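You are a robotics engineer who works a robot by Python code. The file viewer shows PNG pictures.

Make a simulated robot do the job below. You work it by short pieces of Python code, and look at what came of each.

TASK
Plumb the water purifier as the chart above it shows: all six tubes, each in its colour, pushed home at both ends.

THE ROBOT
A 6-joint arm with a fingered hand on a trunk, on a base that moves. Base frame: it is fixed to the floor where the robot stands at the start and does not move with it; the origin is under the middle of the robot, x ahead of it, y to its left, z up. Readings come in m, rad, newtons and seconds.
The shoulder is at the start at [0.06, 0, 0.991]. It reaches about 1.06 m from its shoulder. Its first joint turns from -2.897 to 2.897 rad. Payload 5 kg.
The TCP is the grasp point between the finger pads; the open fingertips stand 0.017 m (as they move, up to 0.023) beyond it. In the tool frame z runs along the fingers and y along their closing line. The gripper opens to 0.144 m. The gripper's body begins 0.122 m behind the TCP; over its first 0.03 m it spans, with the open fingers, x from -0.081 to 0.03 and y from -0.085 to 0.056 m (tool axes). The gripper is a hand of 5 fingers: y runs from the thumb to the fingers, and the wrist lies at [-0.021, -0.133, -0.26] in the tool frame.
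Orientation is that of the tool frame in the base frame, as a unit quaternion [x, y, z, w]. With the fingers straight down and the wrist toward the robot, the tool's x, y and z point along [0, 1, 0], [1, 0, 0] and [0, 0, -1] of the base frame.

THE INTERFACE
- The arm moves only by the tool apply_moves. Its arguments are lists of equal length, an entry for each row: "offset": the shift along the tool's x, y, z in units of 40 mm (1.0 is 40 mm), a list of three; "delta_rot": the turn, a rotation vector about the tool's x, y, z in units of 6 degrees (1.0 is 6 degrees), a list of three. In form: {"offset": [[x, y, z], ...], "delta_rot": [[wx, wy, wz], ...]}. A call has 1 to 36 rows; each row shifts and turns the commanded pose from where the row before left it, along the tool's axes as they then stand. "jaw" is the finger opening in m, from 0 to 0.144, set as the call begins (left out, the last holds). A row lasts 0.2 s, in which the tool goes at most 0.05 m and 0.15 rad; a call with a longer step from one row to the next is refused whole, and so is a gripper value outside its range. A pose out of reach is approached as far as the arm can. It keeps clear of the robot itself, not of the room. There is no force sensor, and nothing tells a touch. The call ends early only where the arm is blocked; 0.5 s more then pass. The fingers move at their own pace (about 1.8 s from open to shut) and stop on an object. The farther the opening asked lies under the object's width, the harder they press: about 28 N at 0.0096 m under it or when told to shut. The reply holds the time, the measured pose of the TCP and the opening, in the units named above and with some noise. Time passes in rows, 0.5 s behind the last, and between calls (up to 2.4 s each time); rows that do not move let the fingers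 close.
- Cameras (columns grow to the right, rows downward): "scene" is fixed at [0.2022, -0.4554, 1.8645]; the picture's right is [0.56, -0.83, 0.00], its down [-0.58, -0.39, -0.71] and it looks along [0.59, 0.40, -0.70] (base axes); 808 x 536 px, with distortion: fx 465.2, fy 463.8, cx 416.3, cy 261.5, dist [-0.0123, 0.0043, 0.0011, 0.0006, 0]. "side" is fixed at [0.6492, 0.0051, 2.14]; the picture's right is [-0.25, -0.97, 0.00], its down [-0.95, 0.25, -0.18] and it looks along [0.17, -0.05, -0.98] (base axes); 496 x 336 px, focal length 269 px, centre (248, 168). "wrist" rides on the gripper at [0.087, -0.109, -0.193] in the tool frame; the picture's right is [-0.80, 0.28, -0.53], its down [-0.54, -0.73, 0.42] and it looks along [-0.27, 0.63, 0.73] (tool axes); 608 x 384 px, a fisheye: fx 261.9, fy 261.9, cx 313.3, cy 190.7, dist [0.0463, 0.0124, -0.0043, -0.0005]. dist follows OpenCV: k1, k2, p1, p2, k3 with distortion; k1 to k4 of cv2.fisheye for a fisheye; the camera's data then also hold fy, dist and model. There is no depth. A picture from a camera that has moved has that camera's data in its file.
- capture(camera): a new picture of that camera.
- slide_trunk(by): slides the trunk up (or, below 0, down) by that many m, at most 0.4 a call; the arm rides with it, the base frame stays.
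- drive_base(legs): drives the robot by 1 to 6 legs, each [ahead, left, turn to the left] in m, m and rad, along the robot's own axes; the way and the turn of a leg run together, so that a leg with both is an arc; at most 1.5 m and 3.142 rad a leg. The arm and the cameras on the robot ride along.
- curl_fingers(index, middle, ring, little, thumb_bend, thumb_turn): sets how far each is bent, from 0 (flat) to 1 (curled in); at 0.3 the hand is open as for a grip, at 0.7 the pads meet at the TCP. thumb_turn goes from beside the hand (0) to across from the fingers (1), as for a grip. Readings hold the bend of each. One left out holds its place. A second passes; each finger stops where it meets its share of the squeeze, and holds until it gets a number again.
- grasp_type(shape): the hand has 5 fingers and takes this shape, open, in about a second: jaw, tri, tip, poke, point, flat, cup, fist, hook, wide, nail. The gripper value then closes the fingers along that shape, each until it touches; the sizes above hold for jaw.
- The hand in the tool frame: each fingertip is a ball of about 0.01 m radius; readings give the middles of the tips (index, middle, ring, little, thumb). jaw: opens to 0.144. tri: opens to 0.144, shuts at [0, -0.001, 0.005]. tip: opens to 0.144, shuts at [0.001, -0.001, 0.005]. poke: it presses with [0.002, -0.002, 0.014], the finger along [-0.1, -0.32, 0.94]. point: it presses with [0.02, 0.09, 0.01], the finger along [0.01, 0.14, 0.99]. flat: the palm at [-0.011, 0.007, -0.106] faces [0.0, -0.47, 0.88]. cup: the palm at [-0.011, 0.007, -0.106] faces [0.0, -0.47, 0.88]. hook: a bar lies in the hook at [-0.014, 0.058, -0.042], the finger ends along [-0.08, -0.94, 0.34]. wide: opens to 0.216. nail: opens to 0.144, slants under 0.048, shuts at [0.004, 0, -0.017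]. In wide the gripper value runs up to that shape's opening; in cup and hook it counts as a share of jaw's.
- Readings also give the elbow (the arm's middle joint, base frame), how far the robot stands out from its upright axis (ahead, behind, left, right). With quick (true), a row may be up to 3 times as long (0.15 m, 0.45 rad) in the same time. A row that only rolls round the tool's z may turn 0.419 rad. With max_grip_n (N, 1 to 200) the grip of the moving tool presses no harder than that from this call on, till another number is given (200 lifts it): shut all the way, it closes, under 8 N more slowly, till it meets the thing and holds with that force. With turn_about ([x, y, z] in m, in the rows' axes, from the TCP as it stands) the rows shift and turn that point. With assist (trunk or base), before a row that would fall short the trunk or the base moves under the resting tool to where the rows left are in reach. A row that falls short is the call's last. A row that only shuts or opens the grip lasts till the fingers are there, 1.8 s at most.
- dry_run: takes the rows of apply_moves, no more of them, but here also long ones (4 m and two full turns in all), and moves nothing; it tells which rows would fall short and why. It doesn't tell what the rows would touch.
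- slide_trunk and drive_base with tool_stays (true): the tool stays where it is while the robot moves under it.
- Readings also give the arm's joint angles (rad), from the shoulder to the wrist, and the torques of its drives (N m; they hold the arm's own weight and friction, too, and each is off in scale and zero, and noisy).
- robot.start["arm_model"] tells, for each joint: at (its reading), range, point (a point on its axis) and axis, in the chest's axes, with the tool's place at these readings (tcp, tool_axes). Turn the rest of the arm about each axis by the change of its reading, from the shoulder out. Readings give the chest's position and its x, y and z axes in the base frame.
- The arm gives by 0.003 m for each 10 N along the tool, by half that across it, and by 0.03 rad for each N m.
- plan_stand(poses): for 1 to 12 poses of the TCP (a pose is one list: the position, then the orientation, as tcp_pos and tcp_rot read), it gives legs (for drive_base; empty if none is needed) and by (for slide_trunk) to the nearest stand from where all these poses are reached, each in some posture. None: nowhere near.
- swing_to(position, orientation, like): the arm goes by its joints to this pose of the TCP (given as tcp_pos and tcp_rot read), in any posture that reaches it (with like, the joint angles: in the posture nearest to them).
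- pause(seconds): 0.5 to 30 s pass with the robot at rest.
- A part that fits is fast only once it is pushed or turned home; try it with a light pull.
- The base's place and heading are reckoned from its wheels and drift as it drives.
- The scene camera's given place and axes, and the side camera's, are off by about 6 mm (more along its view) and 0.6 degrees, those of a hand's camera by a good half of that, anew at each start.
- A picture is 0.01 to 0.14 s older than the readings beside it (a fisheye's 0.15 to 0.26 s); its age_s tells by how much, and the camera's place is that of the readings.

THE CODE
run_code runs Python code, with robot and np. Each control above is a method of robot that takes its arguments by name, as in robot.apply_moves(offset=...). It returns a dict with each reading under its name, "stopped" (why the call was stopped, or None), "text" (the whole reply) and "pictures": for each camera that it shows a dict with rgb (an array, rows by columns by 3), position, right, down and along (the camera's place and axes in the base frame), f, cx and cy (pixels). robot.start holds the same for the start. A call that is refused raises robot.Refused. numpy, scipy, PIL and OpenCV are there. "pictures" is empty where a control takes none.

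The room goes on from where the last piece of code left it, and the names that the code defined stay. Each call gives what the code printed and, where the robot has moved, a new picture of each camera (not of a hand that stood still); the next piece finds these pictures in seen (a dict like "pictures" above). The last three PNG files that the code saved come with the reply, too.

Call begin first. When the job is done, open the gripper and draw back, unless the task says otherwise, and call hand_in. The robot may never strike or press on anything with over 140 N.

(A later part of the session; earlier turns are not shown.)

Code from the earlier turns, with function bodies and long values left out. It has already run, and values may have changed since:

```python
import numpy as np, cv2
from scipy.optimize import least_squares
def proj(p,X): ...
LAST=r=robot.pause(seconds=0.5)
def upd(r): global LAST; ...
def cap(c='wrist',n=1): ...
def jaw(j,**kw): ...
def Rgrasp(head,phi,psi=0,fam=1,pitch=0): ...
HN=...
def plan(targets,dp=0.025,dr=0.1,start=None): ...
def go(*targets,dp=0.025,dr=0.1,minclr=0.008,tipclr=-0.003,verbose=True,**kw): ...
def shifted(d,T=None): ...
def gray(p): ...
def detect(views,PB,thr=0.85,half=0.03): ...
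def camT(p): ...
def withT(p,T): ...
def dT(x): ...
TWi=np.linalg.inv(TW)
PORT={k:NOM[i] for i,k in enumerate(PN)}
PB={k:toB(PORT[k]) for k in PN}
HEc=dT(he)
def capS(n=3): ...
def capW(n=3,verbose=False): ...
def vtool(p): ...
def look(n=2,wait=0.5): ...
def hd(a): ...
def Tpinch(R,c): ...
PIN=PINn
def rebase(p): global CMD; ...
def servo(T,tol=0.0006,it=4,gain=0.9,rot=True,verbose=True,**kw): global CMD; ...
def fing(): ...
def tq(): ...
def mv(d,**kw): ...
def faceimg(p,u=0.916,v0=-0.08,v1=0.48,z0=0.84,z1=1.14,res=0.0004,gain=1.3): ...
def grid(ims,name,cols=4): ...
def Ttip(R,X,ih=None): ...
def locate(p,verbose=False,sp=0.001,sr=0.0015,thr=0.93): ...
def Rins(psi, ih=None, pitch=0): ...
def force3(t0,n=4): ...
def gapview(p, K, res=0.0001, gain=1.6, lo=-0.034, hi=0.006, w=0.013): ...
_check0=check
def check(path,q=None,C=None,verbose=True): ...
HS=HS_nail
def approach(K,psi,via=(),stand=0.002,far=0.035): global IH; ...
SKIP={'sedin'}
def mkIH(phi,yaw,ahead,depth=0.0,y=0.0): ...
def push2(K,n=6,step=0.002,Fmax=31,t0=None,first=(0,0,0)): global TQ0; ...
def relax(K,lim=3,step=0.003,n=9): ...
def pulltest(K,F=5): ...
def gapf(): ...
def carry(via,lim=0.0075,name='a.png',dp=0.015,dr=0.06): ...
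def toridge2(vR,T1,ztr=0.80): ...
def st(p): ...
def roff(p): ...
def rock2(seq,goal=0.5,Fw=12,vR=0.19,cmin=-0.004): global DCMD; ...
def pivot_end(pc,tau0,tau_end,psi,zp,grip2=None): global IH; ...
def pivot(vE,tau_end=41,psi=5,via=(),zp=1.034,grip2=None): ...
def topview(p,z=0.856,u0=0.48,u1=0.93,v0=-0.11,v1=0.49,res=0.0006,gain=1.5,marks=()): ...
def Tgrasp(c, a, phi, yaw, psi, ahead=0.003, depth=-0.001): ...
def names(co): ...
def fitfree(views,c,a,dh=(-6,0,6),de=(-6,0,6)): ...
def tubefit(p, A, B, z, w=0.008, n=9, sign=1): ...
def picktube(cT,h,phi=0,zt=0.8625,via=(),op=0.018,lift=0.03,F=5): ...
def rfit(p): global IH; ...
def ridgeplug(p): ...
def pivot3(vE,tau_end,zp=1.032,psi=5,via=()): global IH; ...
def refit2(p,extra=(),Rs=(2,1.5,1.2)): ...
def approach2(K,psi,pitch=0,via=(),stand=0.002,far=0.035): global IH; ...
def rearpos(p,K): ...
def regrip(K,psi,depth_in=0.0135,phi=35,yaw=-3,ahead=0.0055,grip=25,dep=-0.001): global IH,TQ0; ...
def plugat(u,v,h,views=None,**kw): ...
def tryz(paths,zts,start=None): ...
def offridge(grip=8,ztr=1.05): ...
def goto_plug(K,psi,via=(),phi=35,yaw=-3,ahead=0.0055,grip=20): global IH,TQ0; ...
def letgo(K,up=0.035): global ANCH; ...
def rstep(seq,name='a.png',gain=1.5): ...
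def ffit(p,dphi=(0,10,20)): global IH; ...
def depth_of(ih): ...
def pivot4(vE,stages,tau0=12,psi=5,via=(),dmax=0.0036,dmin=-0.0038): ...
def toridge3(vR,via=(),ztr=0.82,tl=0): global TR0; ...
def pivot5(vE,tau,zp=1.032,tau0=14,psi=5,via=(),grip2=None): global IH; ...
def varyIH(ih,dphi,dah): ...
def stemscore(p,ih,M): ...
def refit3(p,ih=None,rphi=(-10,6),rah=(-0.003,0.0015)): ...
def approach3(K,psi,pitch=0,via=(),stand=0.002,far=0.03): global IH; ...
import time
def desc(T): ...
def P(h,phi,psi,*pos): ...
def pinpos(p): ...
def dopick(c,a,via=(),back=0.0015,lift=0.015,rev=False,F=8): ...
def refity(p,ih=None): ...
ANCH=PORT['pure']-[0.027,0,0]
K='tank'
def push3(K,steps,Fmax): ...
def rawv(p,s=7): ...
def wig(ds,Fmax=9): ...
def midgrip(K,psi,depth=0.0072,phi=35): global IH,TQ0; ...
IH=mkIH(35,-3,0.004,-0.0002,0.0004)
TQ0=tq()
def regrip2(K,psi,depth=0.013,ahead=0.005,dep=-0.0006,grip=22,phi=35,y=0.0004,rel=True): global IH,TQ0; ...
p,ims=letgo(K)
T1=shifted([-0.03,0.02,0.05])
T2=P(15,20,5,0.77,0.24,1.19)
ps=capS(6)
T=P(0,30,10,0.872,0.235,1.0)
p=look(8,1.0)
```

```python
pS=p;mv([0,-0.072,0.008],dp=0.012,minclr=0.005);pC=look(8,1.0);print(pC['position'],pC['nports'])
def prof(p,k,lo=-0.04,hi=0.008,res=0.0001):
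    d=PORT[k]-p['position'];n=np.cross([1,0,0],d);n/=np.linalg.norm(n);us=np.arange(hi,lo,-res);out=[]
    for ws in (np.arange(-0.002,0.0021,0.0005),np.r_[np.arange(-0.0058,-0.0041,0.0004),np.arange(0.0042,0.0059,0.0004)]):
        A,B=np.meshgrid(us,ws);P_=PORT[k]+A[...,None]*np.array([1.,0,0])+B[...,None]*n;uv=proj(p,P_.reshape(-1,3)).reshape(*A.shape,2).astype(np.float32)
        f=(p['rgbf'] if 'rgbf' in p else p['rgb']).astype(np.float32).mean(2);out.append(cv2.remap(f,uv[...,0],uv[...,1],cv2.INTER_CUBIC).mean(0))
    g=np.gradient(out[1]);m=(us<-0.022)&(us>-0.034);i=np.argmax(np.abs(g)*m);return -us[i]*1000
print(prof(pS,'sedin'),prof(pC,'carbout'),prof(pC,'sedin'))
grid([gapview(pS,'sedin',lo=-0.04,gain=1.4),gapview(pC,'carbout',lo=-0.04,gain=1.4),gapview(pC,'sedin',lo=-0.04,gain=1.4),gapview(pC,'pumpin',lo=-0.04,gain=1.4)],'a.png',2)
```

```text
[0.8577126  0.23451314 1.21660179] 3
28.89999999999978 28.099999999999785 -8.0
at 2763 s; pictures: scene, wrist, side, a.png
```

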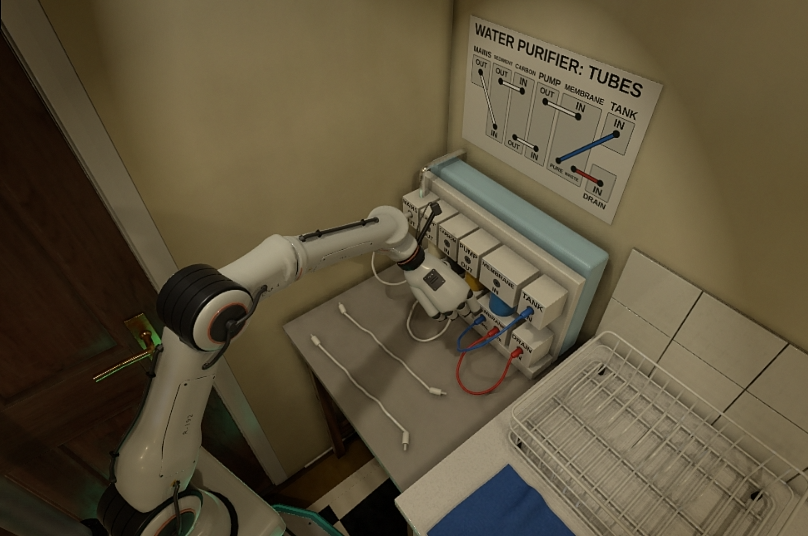

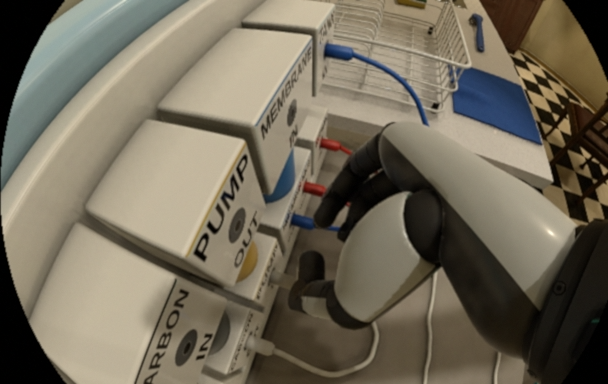

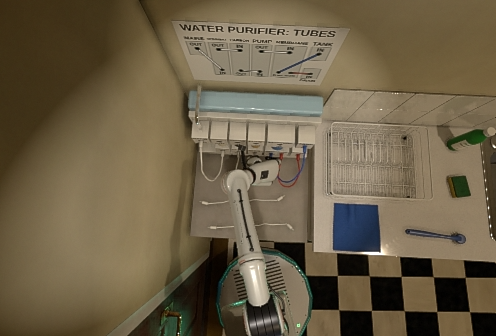

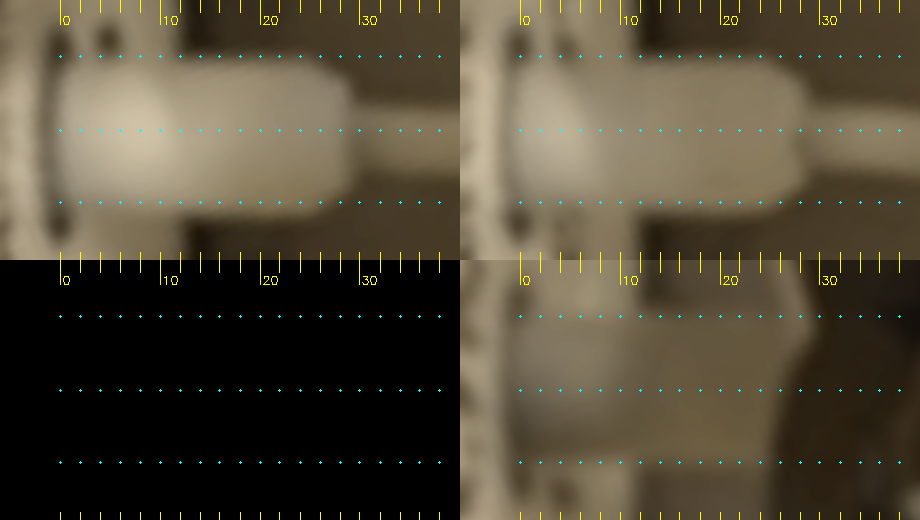

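```python
K='sedin';psi=20
IH=mkIH(35,-3,0.005,-0.0006,0.0004);T=Ttip(Rins(psi),PORT[K]+[0.013,0,0]);z=T[:3,2];n=np.array([0,z[1],z[2]]);n/=np.linalg.norm(n)
Ta=shifted(-n*0.035+[-0.012,0,0],T);Tb=shifted([-0.005,-0.05,0.02],Ta)
check(plan([Tb,Ta,T]))
go(Tb,Ta,dp=0.012,dr=0.05,verbose=False,jaw=0.021,max_grip_n=10,minclr=0.004);p=look(4);rebase(p);print(p['nports'],pinpos(p))
grid([gapview(p,'mains',lo=-0.04,gain=1.4),gapview(p,'sedin',lo=-0.04,gain=1.4)],'a.png');print(prof(p,'mains'))
```

```text
{'err': np.float64(0.0), 'margin': np.float64(0.59), 'maxdq': np.float64(0.05), 'minq6': np.float64(1.15), 'q': array([-0.19,  0.82,  1.18, -0.99,  1.19,  2.41]), 'tips': (0.0089, 'ttip', 'pur', 9), 'body': (0.0075, 'wrist', 'wallL', 9)}
2 [-29.5  -9.   34.3]
27.699999999999786
at 2767 s; pictures: scene, wrist, side, a.png
```

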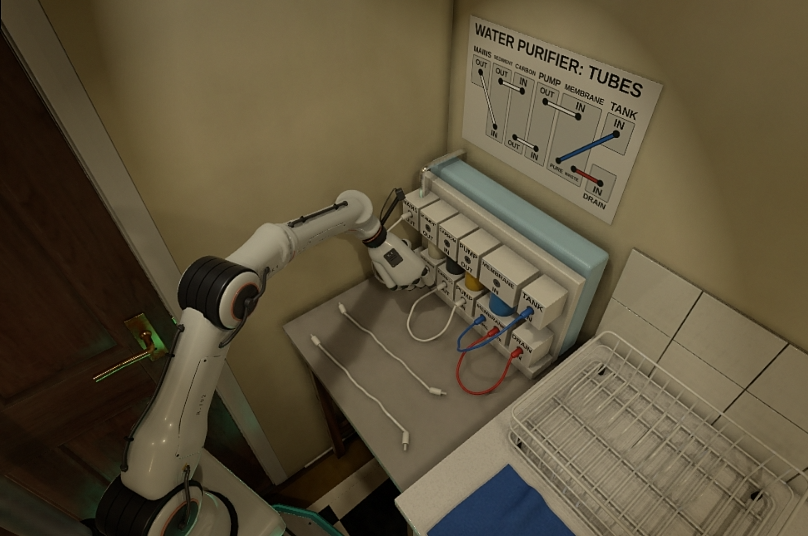

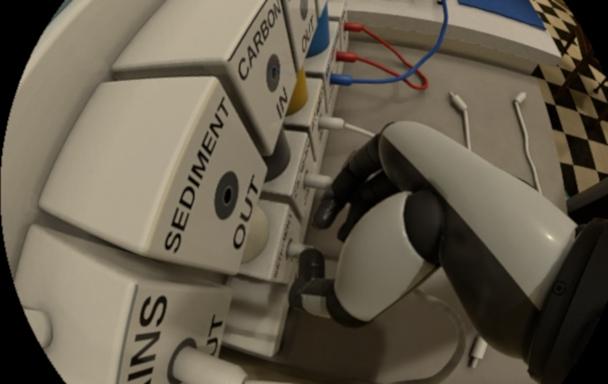

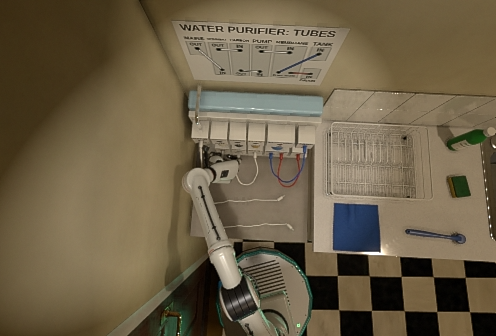

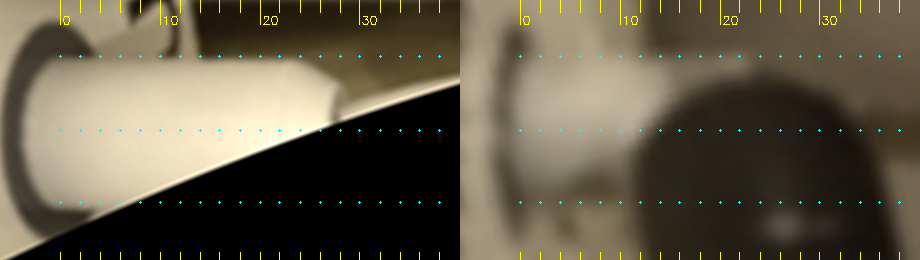

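```python
psi=21.5;T=Ttip(Rins(psi),PORT[K]+[0.013,0,0])
t0=tq();go(shifted(-n*0.016+[-0.003,0,0],T),dp=0.006,dr=0.03,minclr=0.002,tipclr=0.0,verbose=False);p=look(2);rebase(p);print(force3(t0,1)[0],pinpos(p))
go(T,dp=0.004,dr=0.03,minclr=0.002,tipclr=0.0,verbose=False);p=look(2);print(force3(t0,1)[0],pinpos(p))
p=regrip2(K,psi,rel=False)
```

```text
[ 0.1  0.4 -0.4] [-21.2  -5.   14.3]
[-0.2 -1.1  3.2] [-19.7   0.1   3.7]
servo 1 left mm [ 0.3 -0.6 -0.2] deg [ 0.08  0.05 -0.24] ports 1
[-19.2   1.2  -0.2]
open 0.0084 idx [0.0036, 0.0121, -0.0158] th [0.0023, -0.0147, -0.0182] tq [-1.12, -32.96, -1.44, -14.15, -1.32, -1.0, -0.19] [ 1.8  1.3 -3.9] [-18.9   2.5  -2.1]
at 2780 s; pictures: scene, wrist, side, b.png
```

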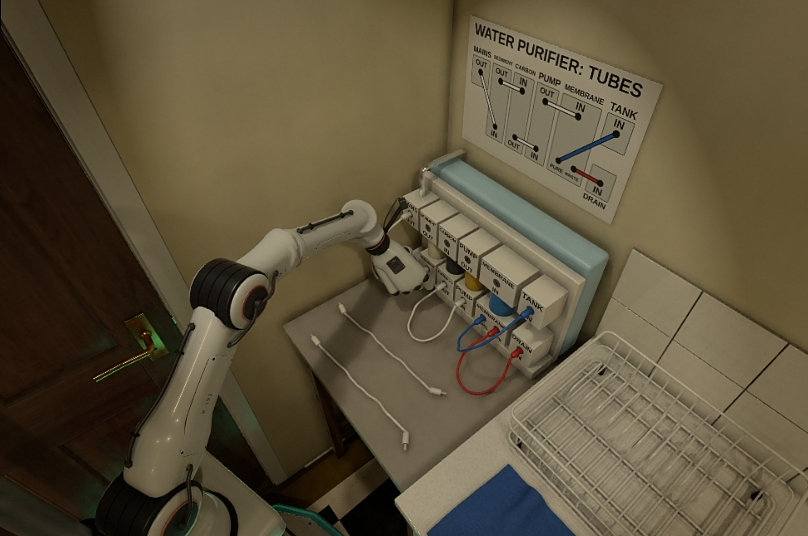

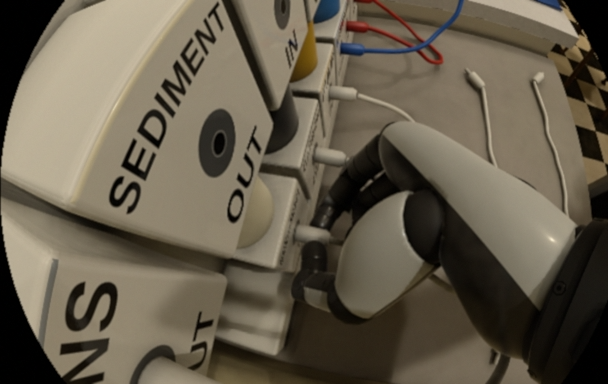

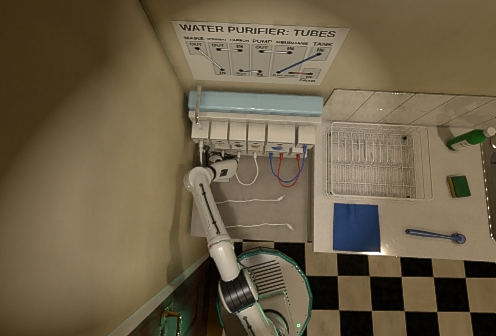

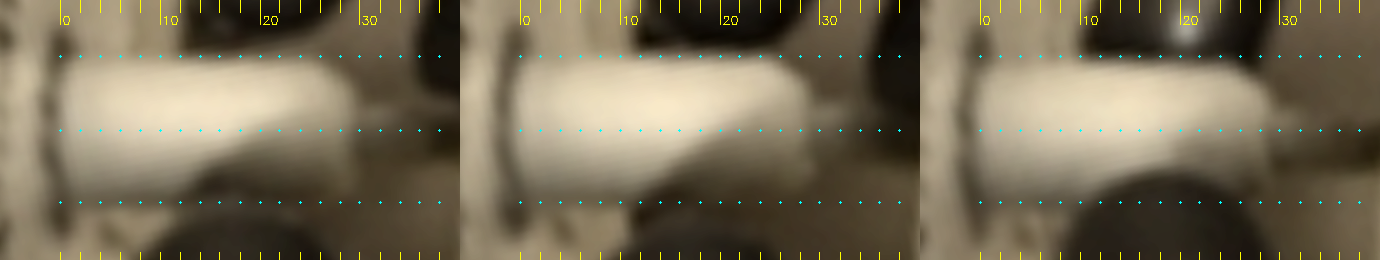

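```python
TQ0=tq();p=push2(K,n=9,step=0.0018,Fmax=19,t0=1,first=(0,-0.0005,0.0005));print(force3(TQ0,2),pinpos(p),prof(p,K))
```

```text
0 [13.4  2.  -2.1] F 3.4 open 0.0086 x 0.0036 0.0023
1 [13.5  1.9 -2. ] F 4.9 open 0.0086 x 0.0036 0.0023
2 [14.6  1.1 -2.8] F 9.1 open 0.009 x 0.0037 0.0023
3 [15.5  0.7 -3.5] F 12.2 open 0.0094 x 0.0037 0.002
4 [15.9  0.4 -3.4] F 14.6 open 0.0094 x 0.0037 0.002
5 [16.1  0.9 -2.3] F 18.2 open 0.0091 x 0.0037 0.0015
6 [17.   1.3 -2.4] F 20.6 open 0.0096 x 0.0037 0.0007
(array([-22.7,   0.9,   2.6]), array([0.5, 0.3, 0.5])) [-14.9   2.1  -2.9] 28.099999999999785
at 2788 s; pictures: scene, wrist, side, a.png
```

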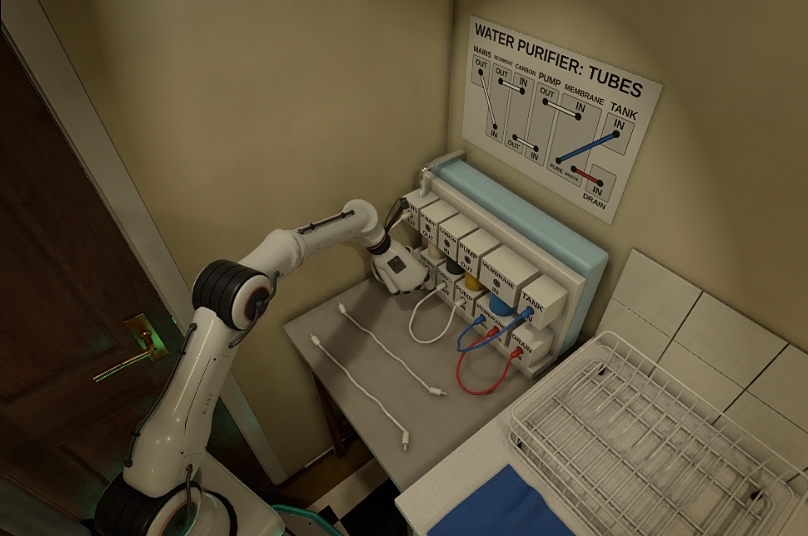

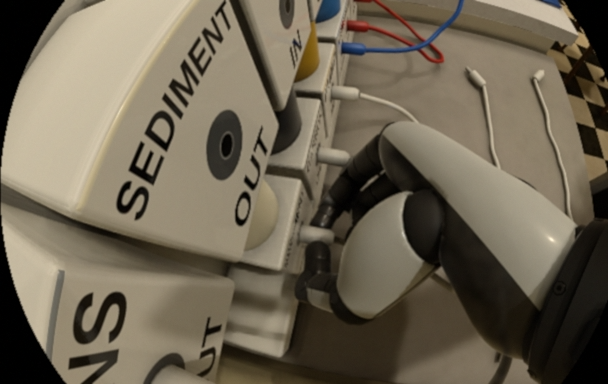

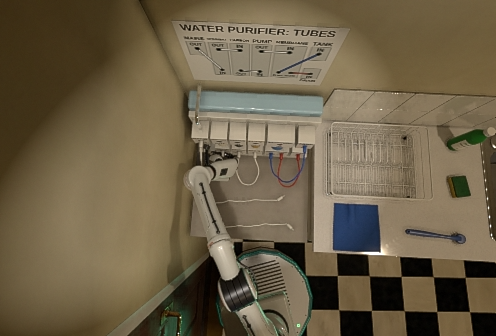

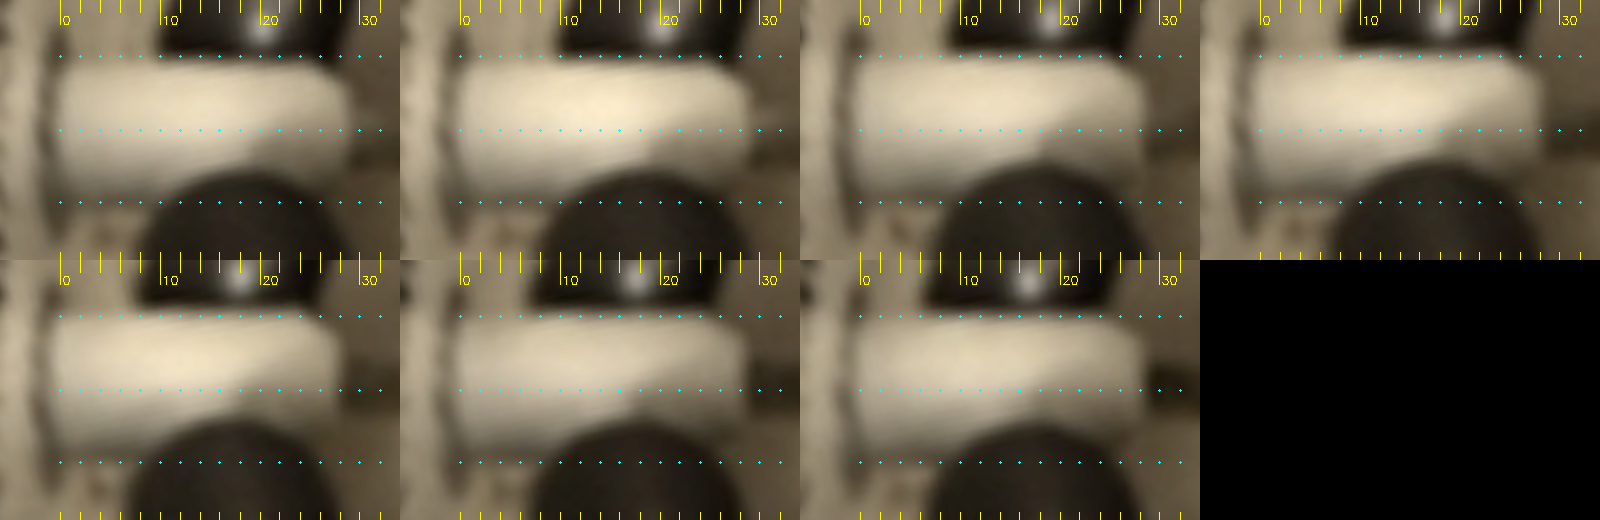

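```python
mv([0,-0.0008,0.002],dp=0.002,minclr=-0.03,tipclr=-0.03);p=look(3);print(force3(TQ0,1)[0],pinpos(p),prof(p,K));im0=gapview(p,K)
p=relax(K,lim=3,step=0.0025);jaw(0.02,max_grip_n=10);p=look(3,1.0);rebase(p);im1=gapview(p,K);print(prof(p,K))
mv(-n*0.018+[-0.004,0,0],dp=0.006,minclr=-0.003,tipclr=-0.003);mv(-n*0.018+[-0.01,0,0],dp=0.01,minclr=0,tipclr=0)
go(shifted([-0.005,-0.05,0.02]),P(0,30,10,0.872,0.235,1.0),dp=0.012,dr=0.05,verbose=False,minclr=0.003);pS=look(8,1.0);rebase(pS)
mv([0,-0.072,0.008],dp=0.012,minclr=0.005);pC=look(8,1.0);print(prof(pS,'sedin'),prof(pC,'carbout'))
grid([im0,im1,gapview(pS,'sedin',gain=1.4),gapview(pC,'carbout',gain=1.4)],'a.png',2)
```

```text
[-20.4   2.2   1.2] [-14.9   1.9  -2.6] 28.099999999999785
17.7 10.5 4.6 
27.499999999999783
28.599999999999778 27.89999999999978
at 2803 s; pictures: scene, wrist, side, a.png
```

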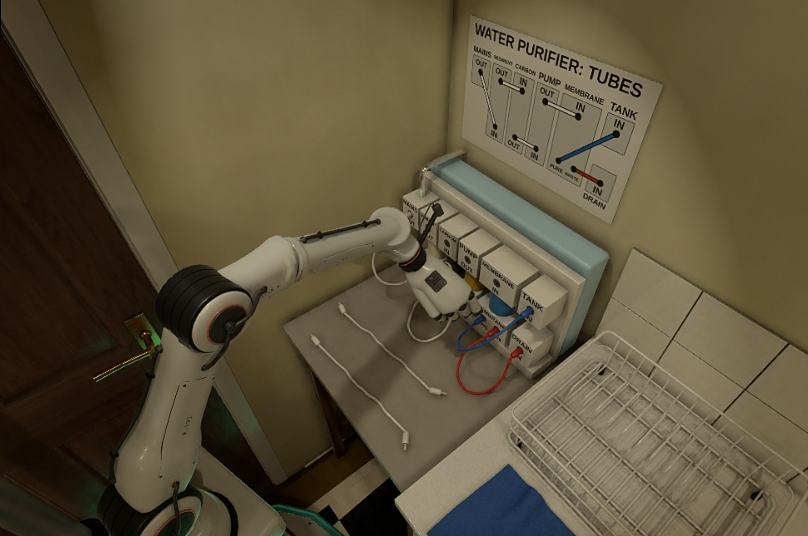

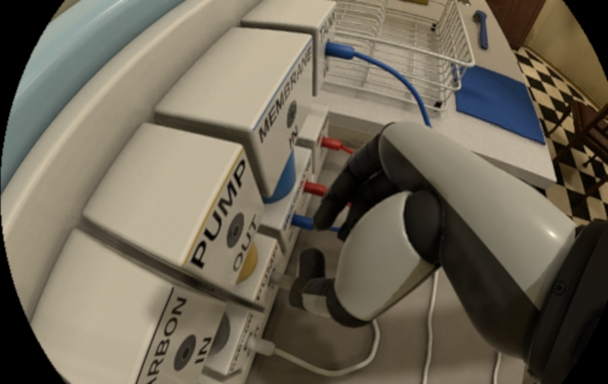

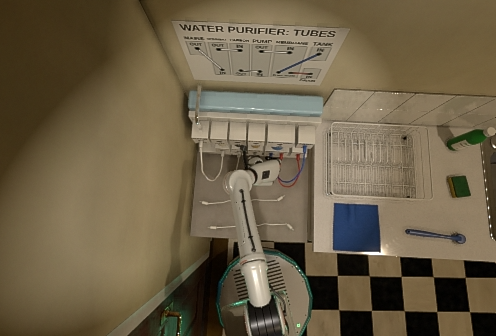

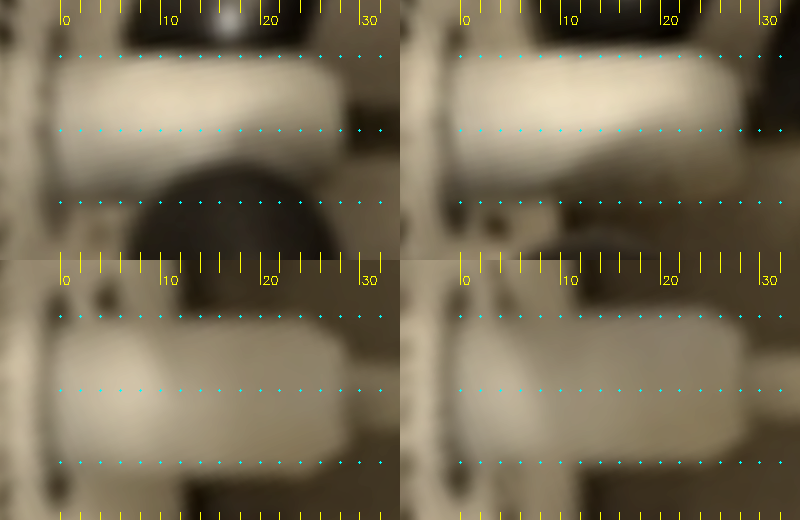

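```python
go(P(0,28,10,0.81,0.17,1.08),P(35,15,-5,0.75,0.25,1.12),dp=0.02,dr=0.08,verbose=False);r1=look(8,1.0);rebase(r1);print(r1['nports'],r1['position'])
go(P(35,15,-5,0.75,0.08,1.12),dp=0.02,dr=0.08,verbose=False);r2=look(8,1.0);rebase(r2);print(r2['nports'],r2['position'])
grid([faceimg(r1,z0=0.88,z1=1.125),faceimg(r2,z0=0.88,z1=1.125)],'a.png',1)
```

```text
4 [0.70731768 0.3653025  1.30331411]
3 [0.70988067 0.19805872 1.29913271]
at 2811 s; pictures: scene, wrist, side, a.png
```

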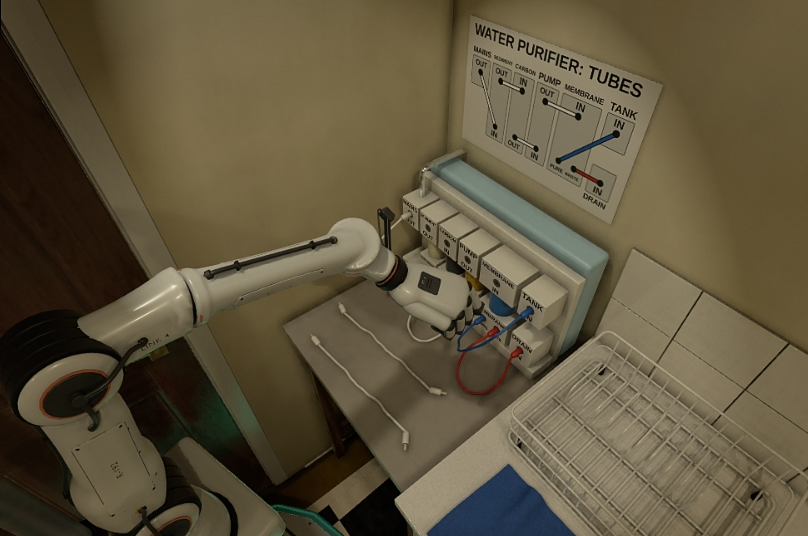

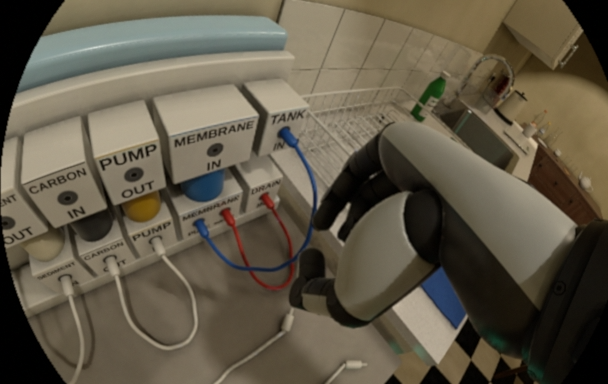

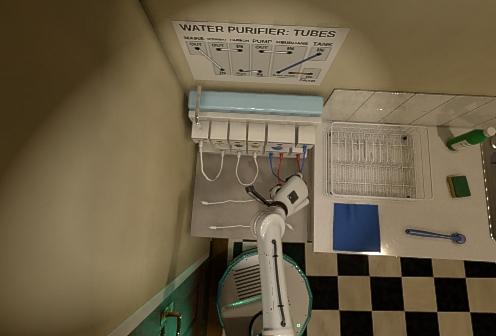

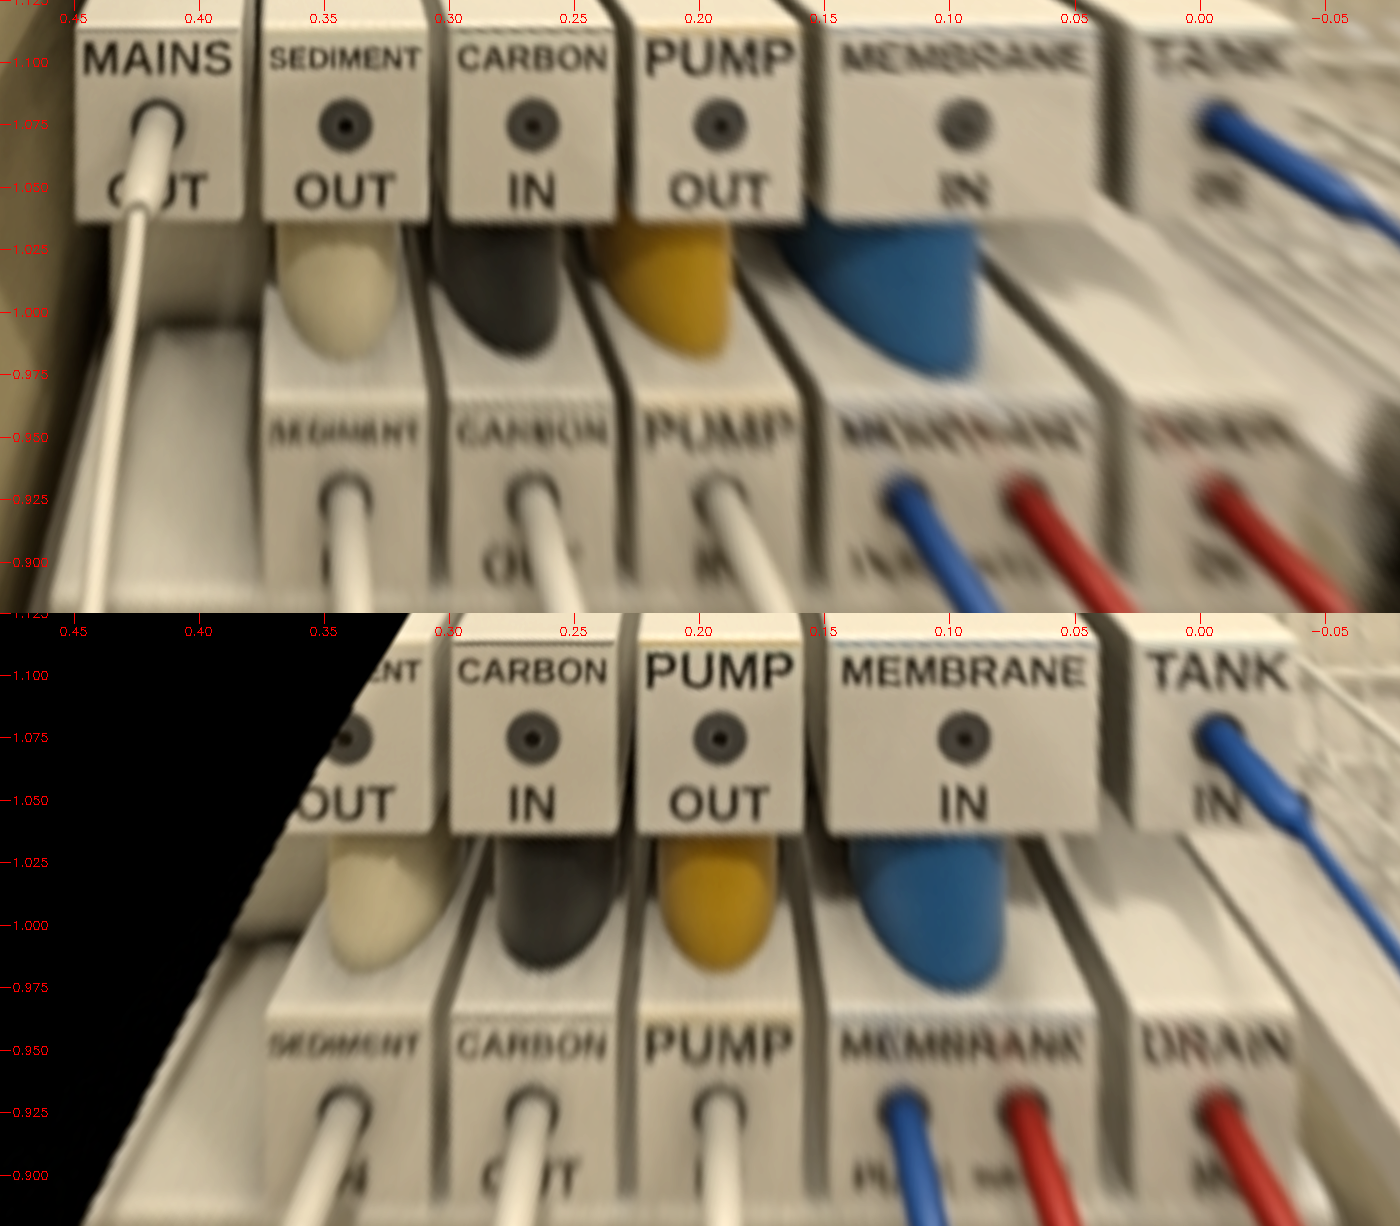

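```python
LAB={}
def mklab(name,p,v0,v1,z0,z1,sg):
    res=0.0003;m=0.004;vs=np.arange(v0-m,v1+m,res);zs=np.arange(z0-m,z1+m,res);A,B=np.meshgrid(vs,zs);P_=np.stack([np.full_like(A,0.916),A,B],-1)
    uv=proj(p,P_.reshape(-1,3)).reshape(*A.shape,2).astype(np.float32);LAB[name]=dict(im=cv2.remap(gray(p),uv[...,0],uv[...,1],cv2.INTER_CUBIC),o=(vs[0],zs[0]),res=res,box=(v0,v1,z0,z1),sg=sg,X=np.array([0.916,(v0+v1)/2,(z0+z1)/2]))
for a_ in [('MAINS',r1,.388,.446,1.092,1.110,.25),('SED',r1,.312,.372,1.094,1.109,.25),('sOUT',r1,.318,.366,1.040,1.059,.25),('CARB',r1,.237,.297,1.094,1.109,.25),('cIN',r1,.252,.282,1.040,1.059,.25),
           ('PUMP',r2,.163,.221,1.092,1.110,.25),('pOUT',r2,.168,.216,1.040,1.059,.25),('MEMB',r2,.095,.145,1.093,1.110,.25),('RANE',r2,.045,.095,1.093,1.110,.25),('mIN',r2,.080,.110,1.040,1.059,.25),('TANK',r2,-.034,.022,1.092,1.110,.35)]: mklab(*a_)
def findlab(p,L,g,R=4):
    v0,v1,z0,z1=L['box'];A,B=np.meshgrid(np.linspace(v0-.002,v1+.002,9),np.linspace(z0-.002,z1+.002,5));P_=np.stack([np.full_like(A,0.916),A,B],-1).reshape(-1,3)
    if p['position'][0]>0.905 or ((P_-p['position'])@p['along']).min()<0.01: return None
    uv=proj(p,P_);x0,y0=np.floor(uv.min(0)).astype(int)-2;x1,y1=np.ceil(uv.max(0)).astype(int)+2
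    if x0<R+2 or y0<R+2 or x1>g.shape[1]-R-3 or y1>g.shape[0]-R-3: return None
    S=3;Hm,_=cv2.findHomography(uv,P_[:,1:]*1000);m=uv.mean(0);sc=uv.std()
    hp=lambda q:cv2.perspectiveTransform(q.reshape(-1,1,2).astype(np.float64),Hm).reshape(-1,2)
    ft=lambda q:np.stack([np.ones(len(q)),q[:,0],q[:,1],q[:,0]**2,q[:,0]*q[:,1],q[:,1]**2,q[:,0]**3],1)
    c0=L['X'][1:]*1000;Cf=np.linalg.lstsq(ft((hp(uv)-c0)/30),P_[:,1:]*1000,rcond=None)[0]
    xs=np.arange(x0*S,(x1+1)*S)/S;ys=np.arange(y0*S,(y1+1)*S)/S;X_,Y_=np.meshgrid(xs,ys);F=(ft(np.clip((hp(np.stack([X_,Y_],-1))-c0)/30,-3,3))@Cf).reshape(*X_.shape,2)/1000
    tp=cv2.remap(L['im'],((F[...,0]-L['o'][0])/L['res']).astype(np.float32),((F[...,1]-L['o'][1])/L['res']).astype(np.float32),cv2.INTER_LINEAR,borderMode=cv2.BORDER_REPLICATE)
    mk=((F[...,0]>v0)&(F[...,0]<v1)&(F[...,1]>z0)&(F[...,1]<z1)).astype(np.float32)
    if mk.sum()<110*S*S: return None
    tp=cv2.GaussianBlur(tp,(0,0),0.7*S)
    xs=np.arange((x0-R)*S,(x1+1+R)*S)/S;ys=np.arange((y0-R)*S,(y1+1+R)*S)/S;X_,Y_=np.meshgrid(xs.astype(np.float32),ys.astype(np.float32));I=cv2.GaussianBlur(cv2.remap(g,X_,Y_,cv2.INTER_CUBIC),(0,0),0.5*S)
    n_=mk.sum();t0_=(tp-(tp*mk).sum()/n_)*mk;I=I-I.mean();cc=cv2.matchTemplate(I,t0_,cv2.TM_CCORR);s1=cv2.matchTemplate(I,mk,cv2.TM_CCORR);s2=cv2.matchTemplate(I*I,mk,cv2.TM_CCORR)
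    M=cc/np.sqrt(np.maximum(s2-s1*s1/n_,1e-3)*(t0_**2).sum());_,s,_,(i,j)=cv2.minMaxLoc(M)
    if not(0<i<M.shape[1]-1 and 0<j<M.shape[0]-1): return None
    w=M[j-1:j+2,i-1:i+2].astype(float);gv=np.array([w[1,2]-w[1,0],w[2,1]-w[0,1]])/2;hxy=(w[2,2]+w[0,0]-w[0,2]-w[2,0])/4;Hh=np.array([[w[1,2]+w[1,0]-2*w[1,1],hxy],[hxy,w[2,1]+w[0,1]-2*w[1,1]]]);d=np.clip(-np.linalg.solve(Hh,gv),-1,1)
    return proj(p,L['X'])+(np.array([i,j])+d)/S-R,s
locate_ports=locate if 'locate_ports' not in globals() else locate_ports
def locate(p,verbose=False,sp=0.001,sr=0.0015,thr=0.93,useports=True):
    q=withT(p,camT(p)@HEc);T=TWi@camT(q);o=[]
    if useports: o=[(k[1],PORT[k[1]],k[2],0.12 if k[3]>0.96 else 0.3,k[3]) for k in detect([q],PB,thr=thr,half=0.02)[0] if k[1] not in SKIP]
    w=withT(p,T);g=gray(p)
    for k,L in LAB.items():
        r=findlab(w,L,g,R=6 if np.linalg.norm(L['X']-w['position'])<0.17 else 4)
        if r is not None and r[1]>0.88: o.append((k,L['X'],r[0],L['sg']*(1 if r[1]>0.94 else 2)*max(1,0.2/np.linalg.norm(L['X']-w['position'])),r[1]))
    for rep in range(3):
        if not len(o):break
        Xs=np.array([k[1] for k in o]);uv=np.array([k[2] for k in o]);sg=np.array([k[3] for k in o])[:,None]
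        s=least_squares(lambda x:np.r_[((proj(withT(p,T@dT(x)),Xs)-uv)/sg).ravel(),x[:3]/sp,x[3:]/sr],np.zeros(6),x_scale=0.001,loss='soft_l1',f_scale=2)
        e=np.abs(s.fun[:-6].reshape(-1,2)).max(1)
        if rep<2 and e.max()>4: o=[k for k,ee in zip(o,e) if ee<e.max()];continue
        T=T@dT(s.x)
        if verbose: print('locate',[(k[0],round(float(k[4]),2)) for k in o],'corr mm',np.round(s.x[:3]*1000,1),'deg',np.round(np.degrees(s.x[3:]),2),'res',np.round(e,1))
        break
    w=withT(p,T);w['nports']=len(o);return w
raw=cap('wrist',2);t_=time.time();a1=locate(raw,True);print(time.time()-t_);a2=locate_ports(raw,True);a3=locate(raw,True,useports=False)
for a_ in (a1,a2,a3): print(np.round((vtool(a_)@np.r_[PIN,1])[:3]*1000,1))
```

```text
locate [('carbin', 0.99), ('pumpout', 0.99), ('memin', 0.99), ('CARB', 0.94), ('cIN', 0.98), ('PUMP', 0.99), ('pOUT', 1.0), ('MEMB', 0.99), ('RANE', 0.99), ('mIN', 0.99), ('TANK', 0.99)] corr mm [-0.5  0.3  0.7] deg [-0.02 -0.02 -0.01] res [0.3 0.8 0.6 0.3 0.5 0.1 0.1 0.  0.  0.1 0.1]
0.2260122299194336
locate [('carbin', 0.99), ('pumpout', 0.99), ('memin', 0.99)] corr mm [-0.5  0.3  0.7] deg [-0.03 -0.02 -0.  ] res [0.3 0.8 0.6]
locate [('CARB', 0.94), ('cIN', 0.98), ('PUMP', 0.99), ('pOUT', 1.0), ('MEMB', 0.99), ('RANE', 0.99), ('mIN', 0.99), ('TANK', 0.99)] corr mm [-0.5  0.4  0.6] deg [-0.01 -0.01 -0.02] res [0.  0.3 0.2 0.2 0.  0.1 0.2 0.2]
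[ 753.1   79.9 1115.9]
[ 753.1   79.9 1115.9]
[ 753.    79.9 1116. ]
at 2811 s; pictures: none, as the robot has not moved
```

```python
import inspect
ps=capS(6)
from PIL import Image
Image.fromarray(topview(ps)).save('a.png')
Image.fromarray(ps['rgb']).resize((1616,1072),Image.BICUBIC).save('b.png')
```

```text
at 2811 s; pictures: a.png, b.png
```

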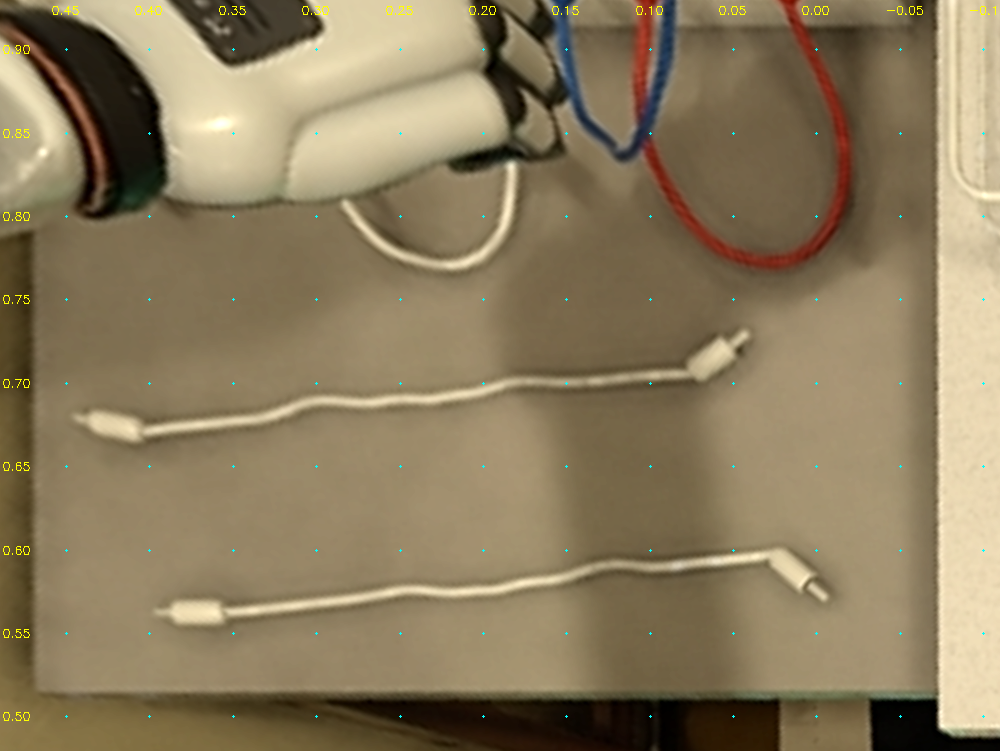

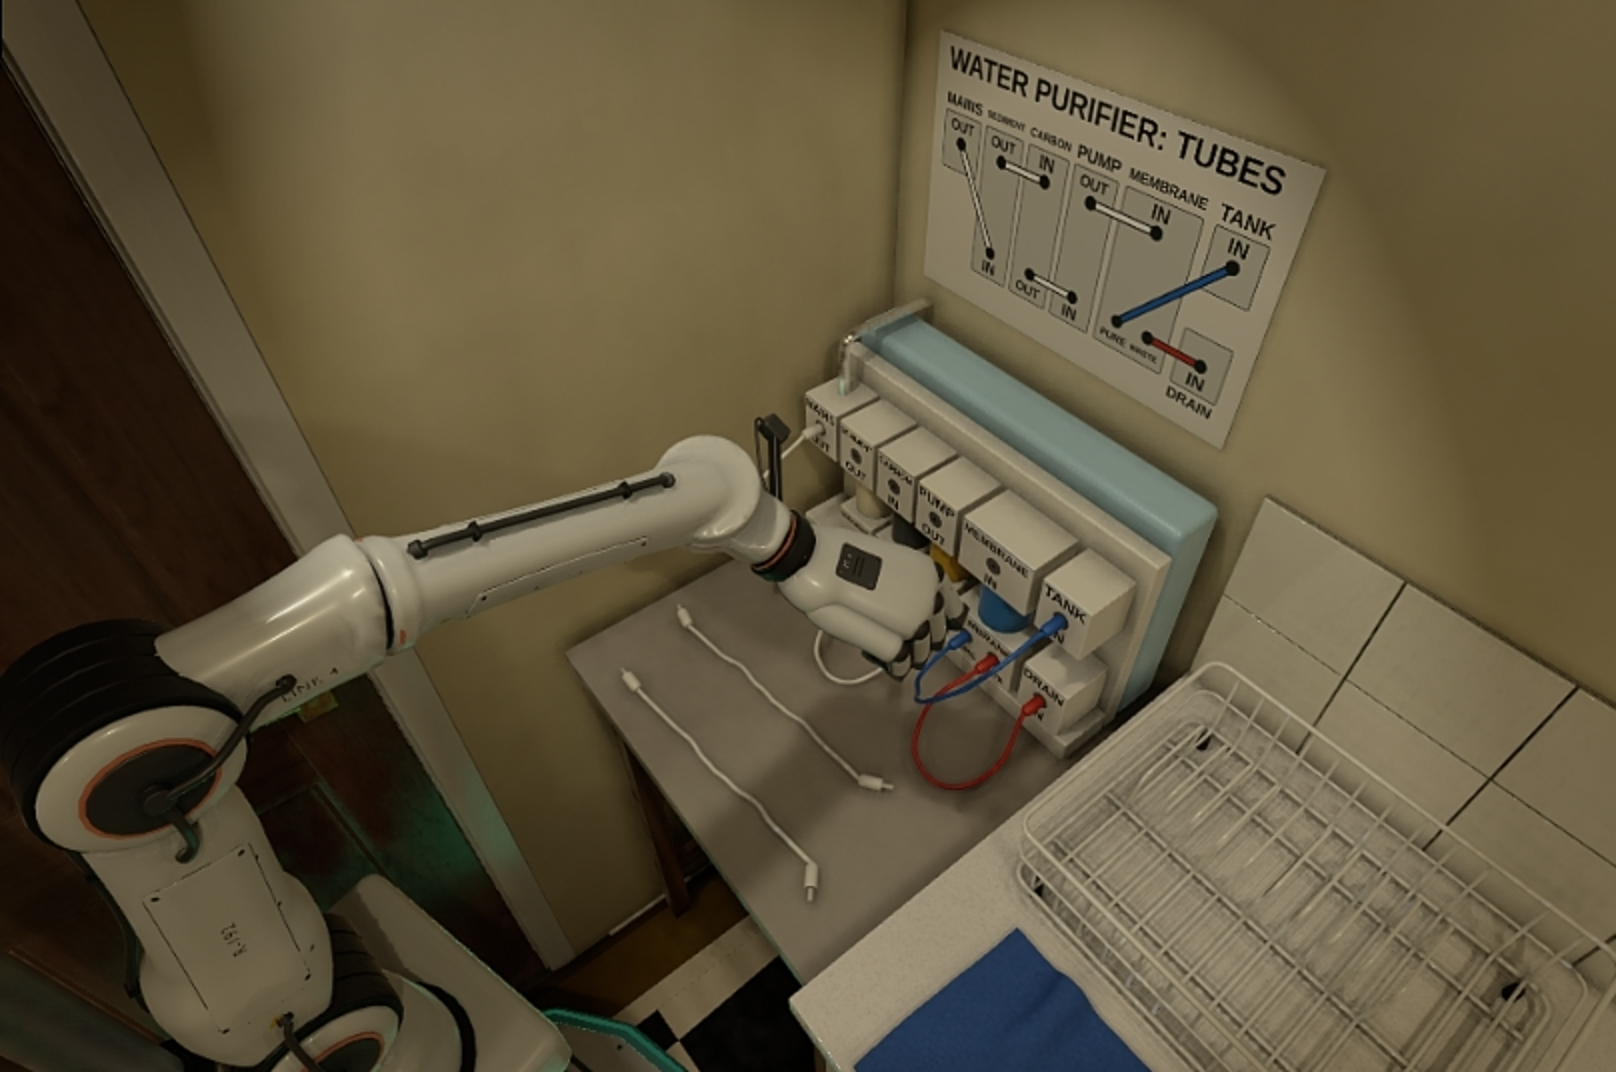

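```python
import re
names=set(re.findall(r'\b([a-zA-Z_]\w*)\(',inspect.getsource(_check0)))
p=capW(2)
c,a=plugat(0.714,0.063,-54,views=[ps])
```

```text
fit c [713.8  62.8 857.8] head -54.2 elev 0.0 score 53.8
at 2811 s; pictures: none, as the robot has not moved
```

```python
def loopc(k1,k2,depth,sag=0.0,n=41,bulge=0.0):
    A=PORT[k1]-[0.028,0,0];B=PORT[k2]-[0.028,0,0];t=np.linspace(0,np.pi,n);m=(A+B)/2;h=(A-B)/2
    s=np.sin(t);return m+np.outer(np.cos(t)*(1+bulge*s**2),h)+np.outer(s,[-depth,0,0])+np.outer(s**2,[0,0,-sag])
LOOPS={'blue':loopc('pure','tank',0.118,0.01),'red':loopc('waste','drain',0.125,0.035,bulge=0.9),'cp':loopc('carbout','pumpin',0.125,0.03,bulge=1.0),'ms':loopc('mains','sedin',0.12,0.012)}
def drawloops(p,z=2):
    im=cv2.resize(np.clip(p['rgb']*1.4,0,255).astype(np.uint8),None,fx=z,fy=z,interpolation=cv2.INTER_CUBIC)
    for L_ in LOOPS.values():
        for x,y in proj(p,L_): cv2.circle(im,(int((x+.5)*z),int((y+.5)*z)),1,(0,255,0),-1)
    return im
def loopclr(Ts):
    out={}
    for T in Ts:
        S_=HS[:,:3]@T[:3,:3].T+T[:3,3]
        for k,L_ in LOOPS.items():
            D=np.linalg.norm(S_[:,None]-L_[None],axis=2)-HS[:,3:4]-0.003;i=np.unravel_index(np.argmin(D),D.shape)
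            if D[i]<out.get(k,(9,))[0]: out[k]=(round(float(D[i]),3),HN[i[0]])
    return out
Image.fromarray(drawloops(ps,3)[600:1300,1050:1750]).save('a.png');Image.fromarray(drawloops(p)).save('b.png')
Tg=Tpinch(Rgrasp(hd(a),0),np.r_[c[:2],0.862])
pre=[P(-10,5,-5,0.70,0.07,1.08),P(-54,0,0,0.70,0.06,1.0)]
print(loopclr([Tg]),loopclr(plan(pre+[Tg])))
print(list(zip(HN,np.round(HS,3).tolist())))
```

```text
{'blue': (-0.005, 'tbase'), 'red': (0.027, 'tMCP'), 'cp': (0.077, 'tMCP'), 'ms': (0.183, 'wrist')} {'blue': (-0.005, 'tbase'), 'red': (0.027, 'tIP'), 'cp': (0.077, 'tMCP'), 'ms': (0.183, 'wrist')}
[('itip', [0.004, 0.022, -0.016, 0.01]), ('ttip', [0.003, -0.022, -0.018, 0.01]), ('iDIP', [0.006, 0.044, -0.024, 0.01]), ('iPIP', [0.01, 0.066, -0.055, 0.011]), ('iMCP', [0.01, 0.04, -0.1, 0.015]), ('mPIP', [-0.016, 0.048, -0.044, 0.012]), ('rPIP', [-0.04, 0.038, -0.046, 0.013]), ('lPIP', [-0.063, 0.024, -0.064, 0.012]), ('ltip', [-0.052, -0.012, -0.092, 0.012]), ('tIP', [0.0, -0.053, -0.027, 0.012]), ('tMCP', [0.0, -0.062, -0.076, 0.016]), ('tbase', [0.005, -0.056, -0.115, 0.026]), ('palm', [-0.022, 0.005, -0.12, 0.05]), ('palm2', [-0.02, -0.05, -0.16, 0.055]), ('flange', [-0.021, -0.09, -0.21, 0.055]), ('wrist', [-0.021, -0.133, -0.26, 0.065]), ('cam', [0.09, -0.115, -0.2, 0.028])]
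at 2811 s; pictures: a.png, b.png
```

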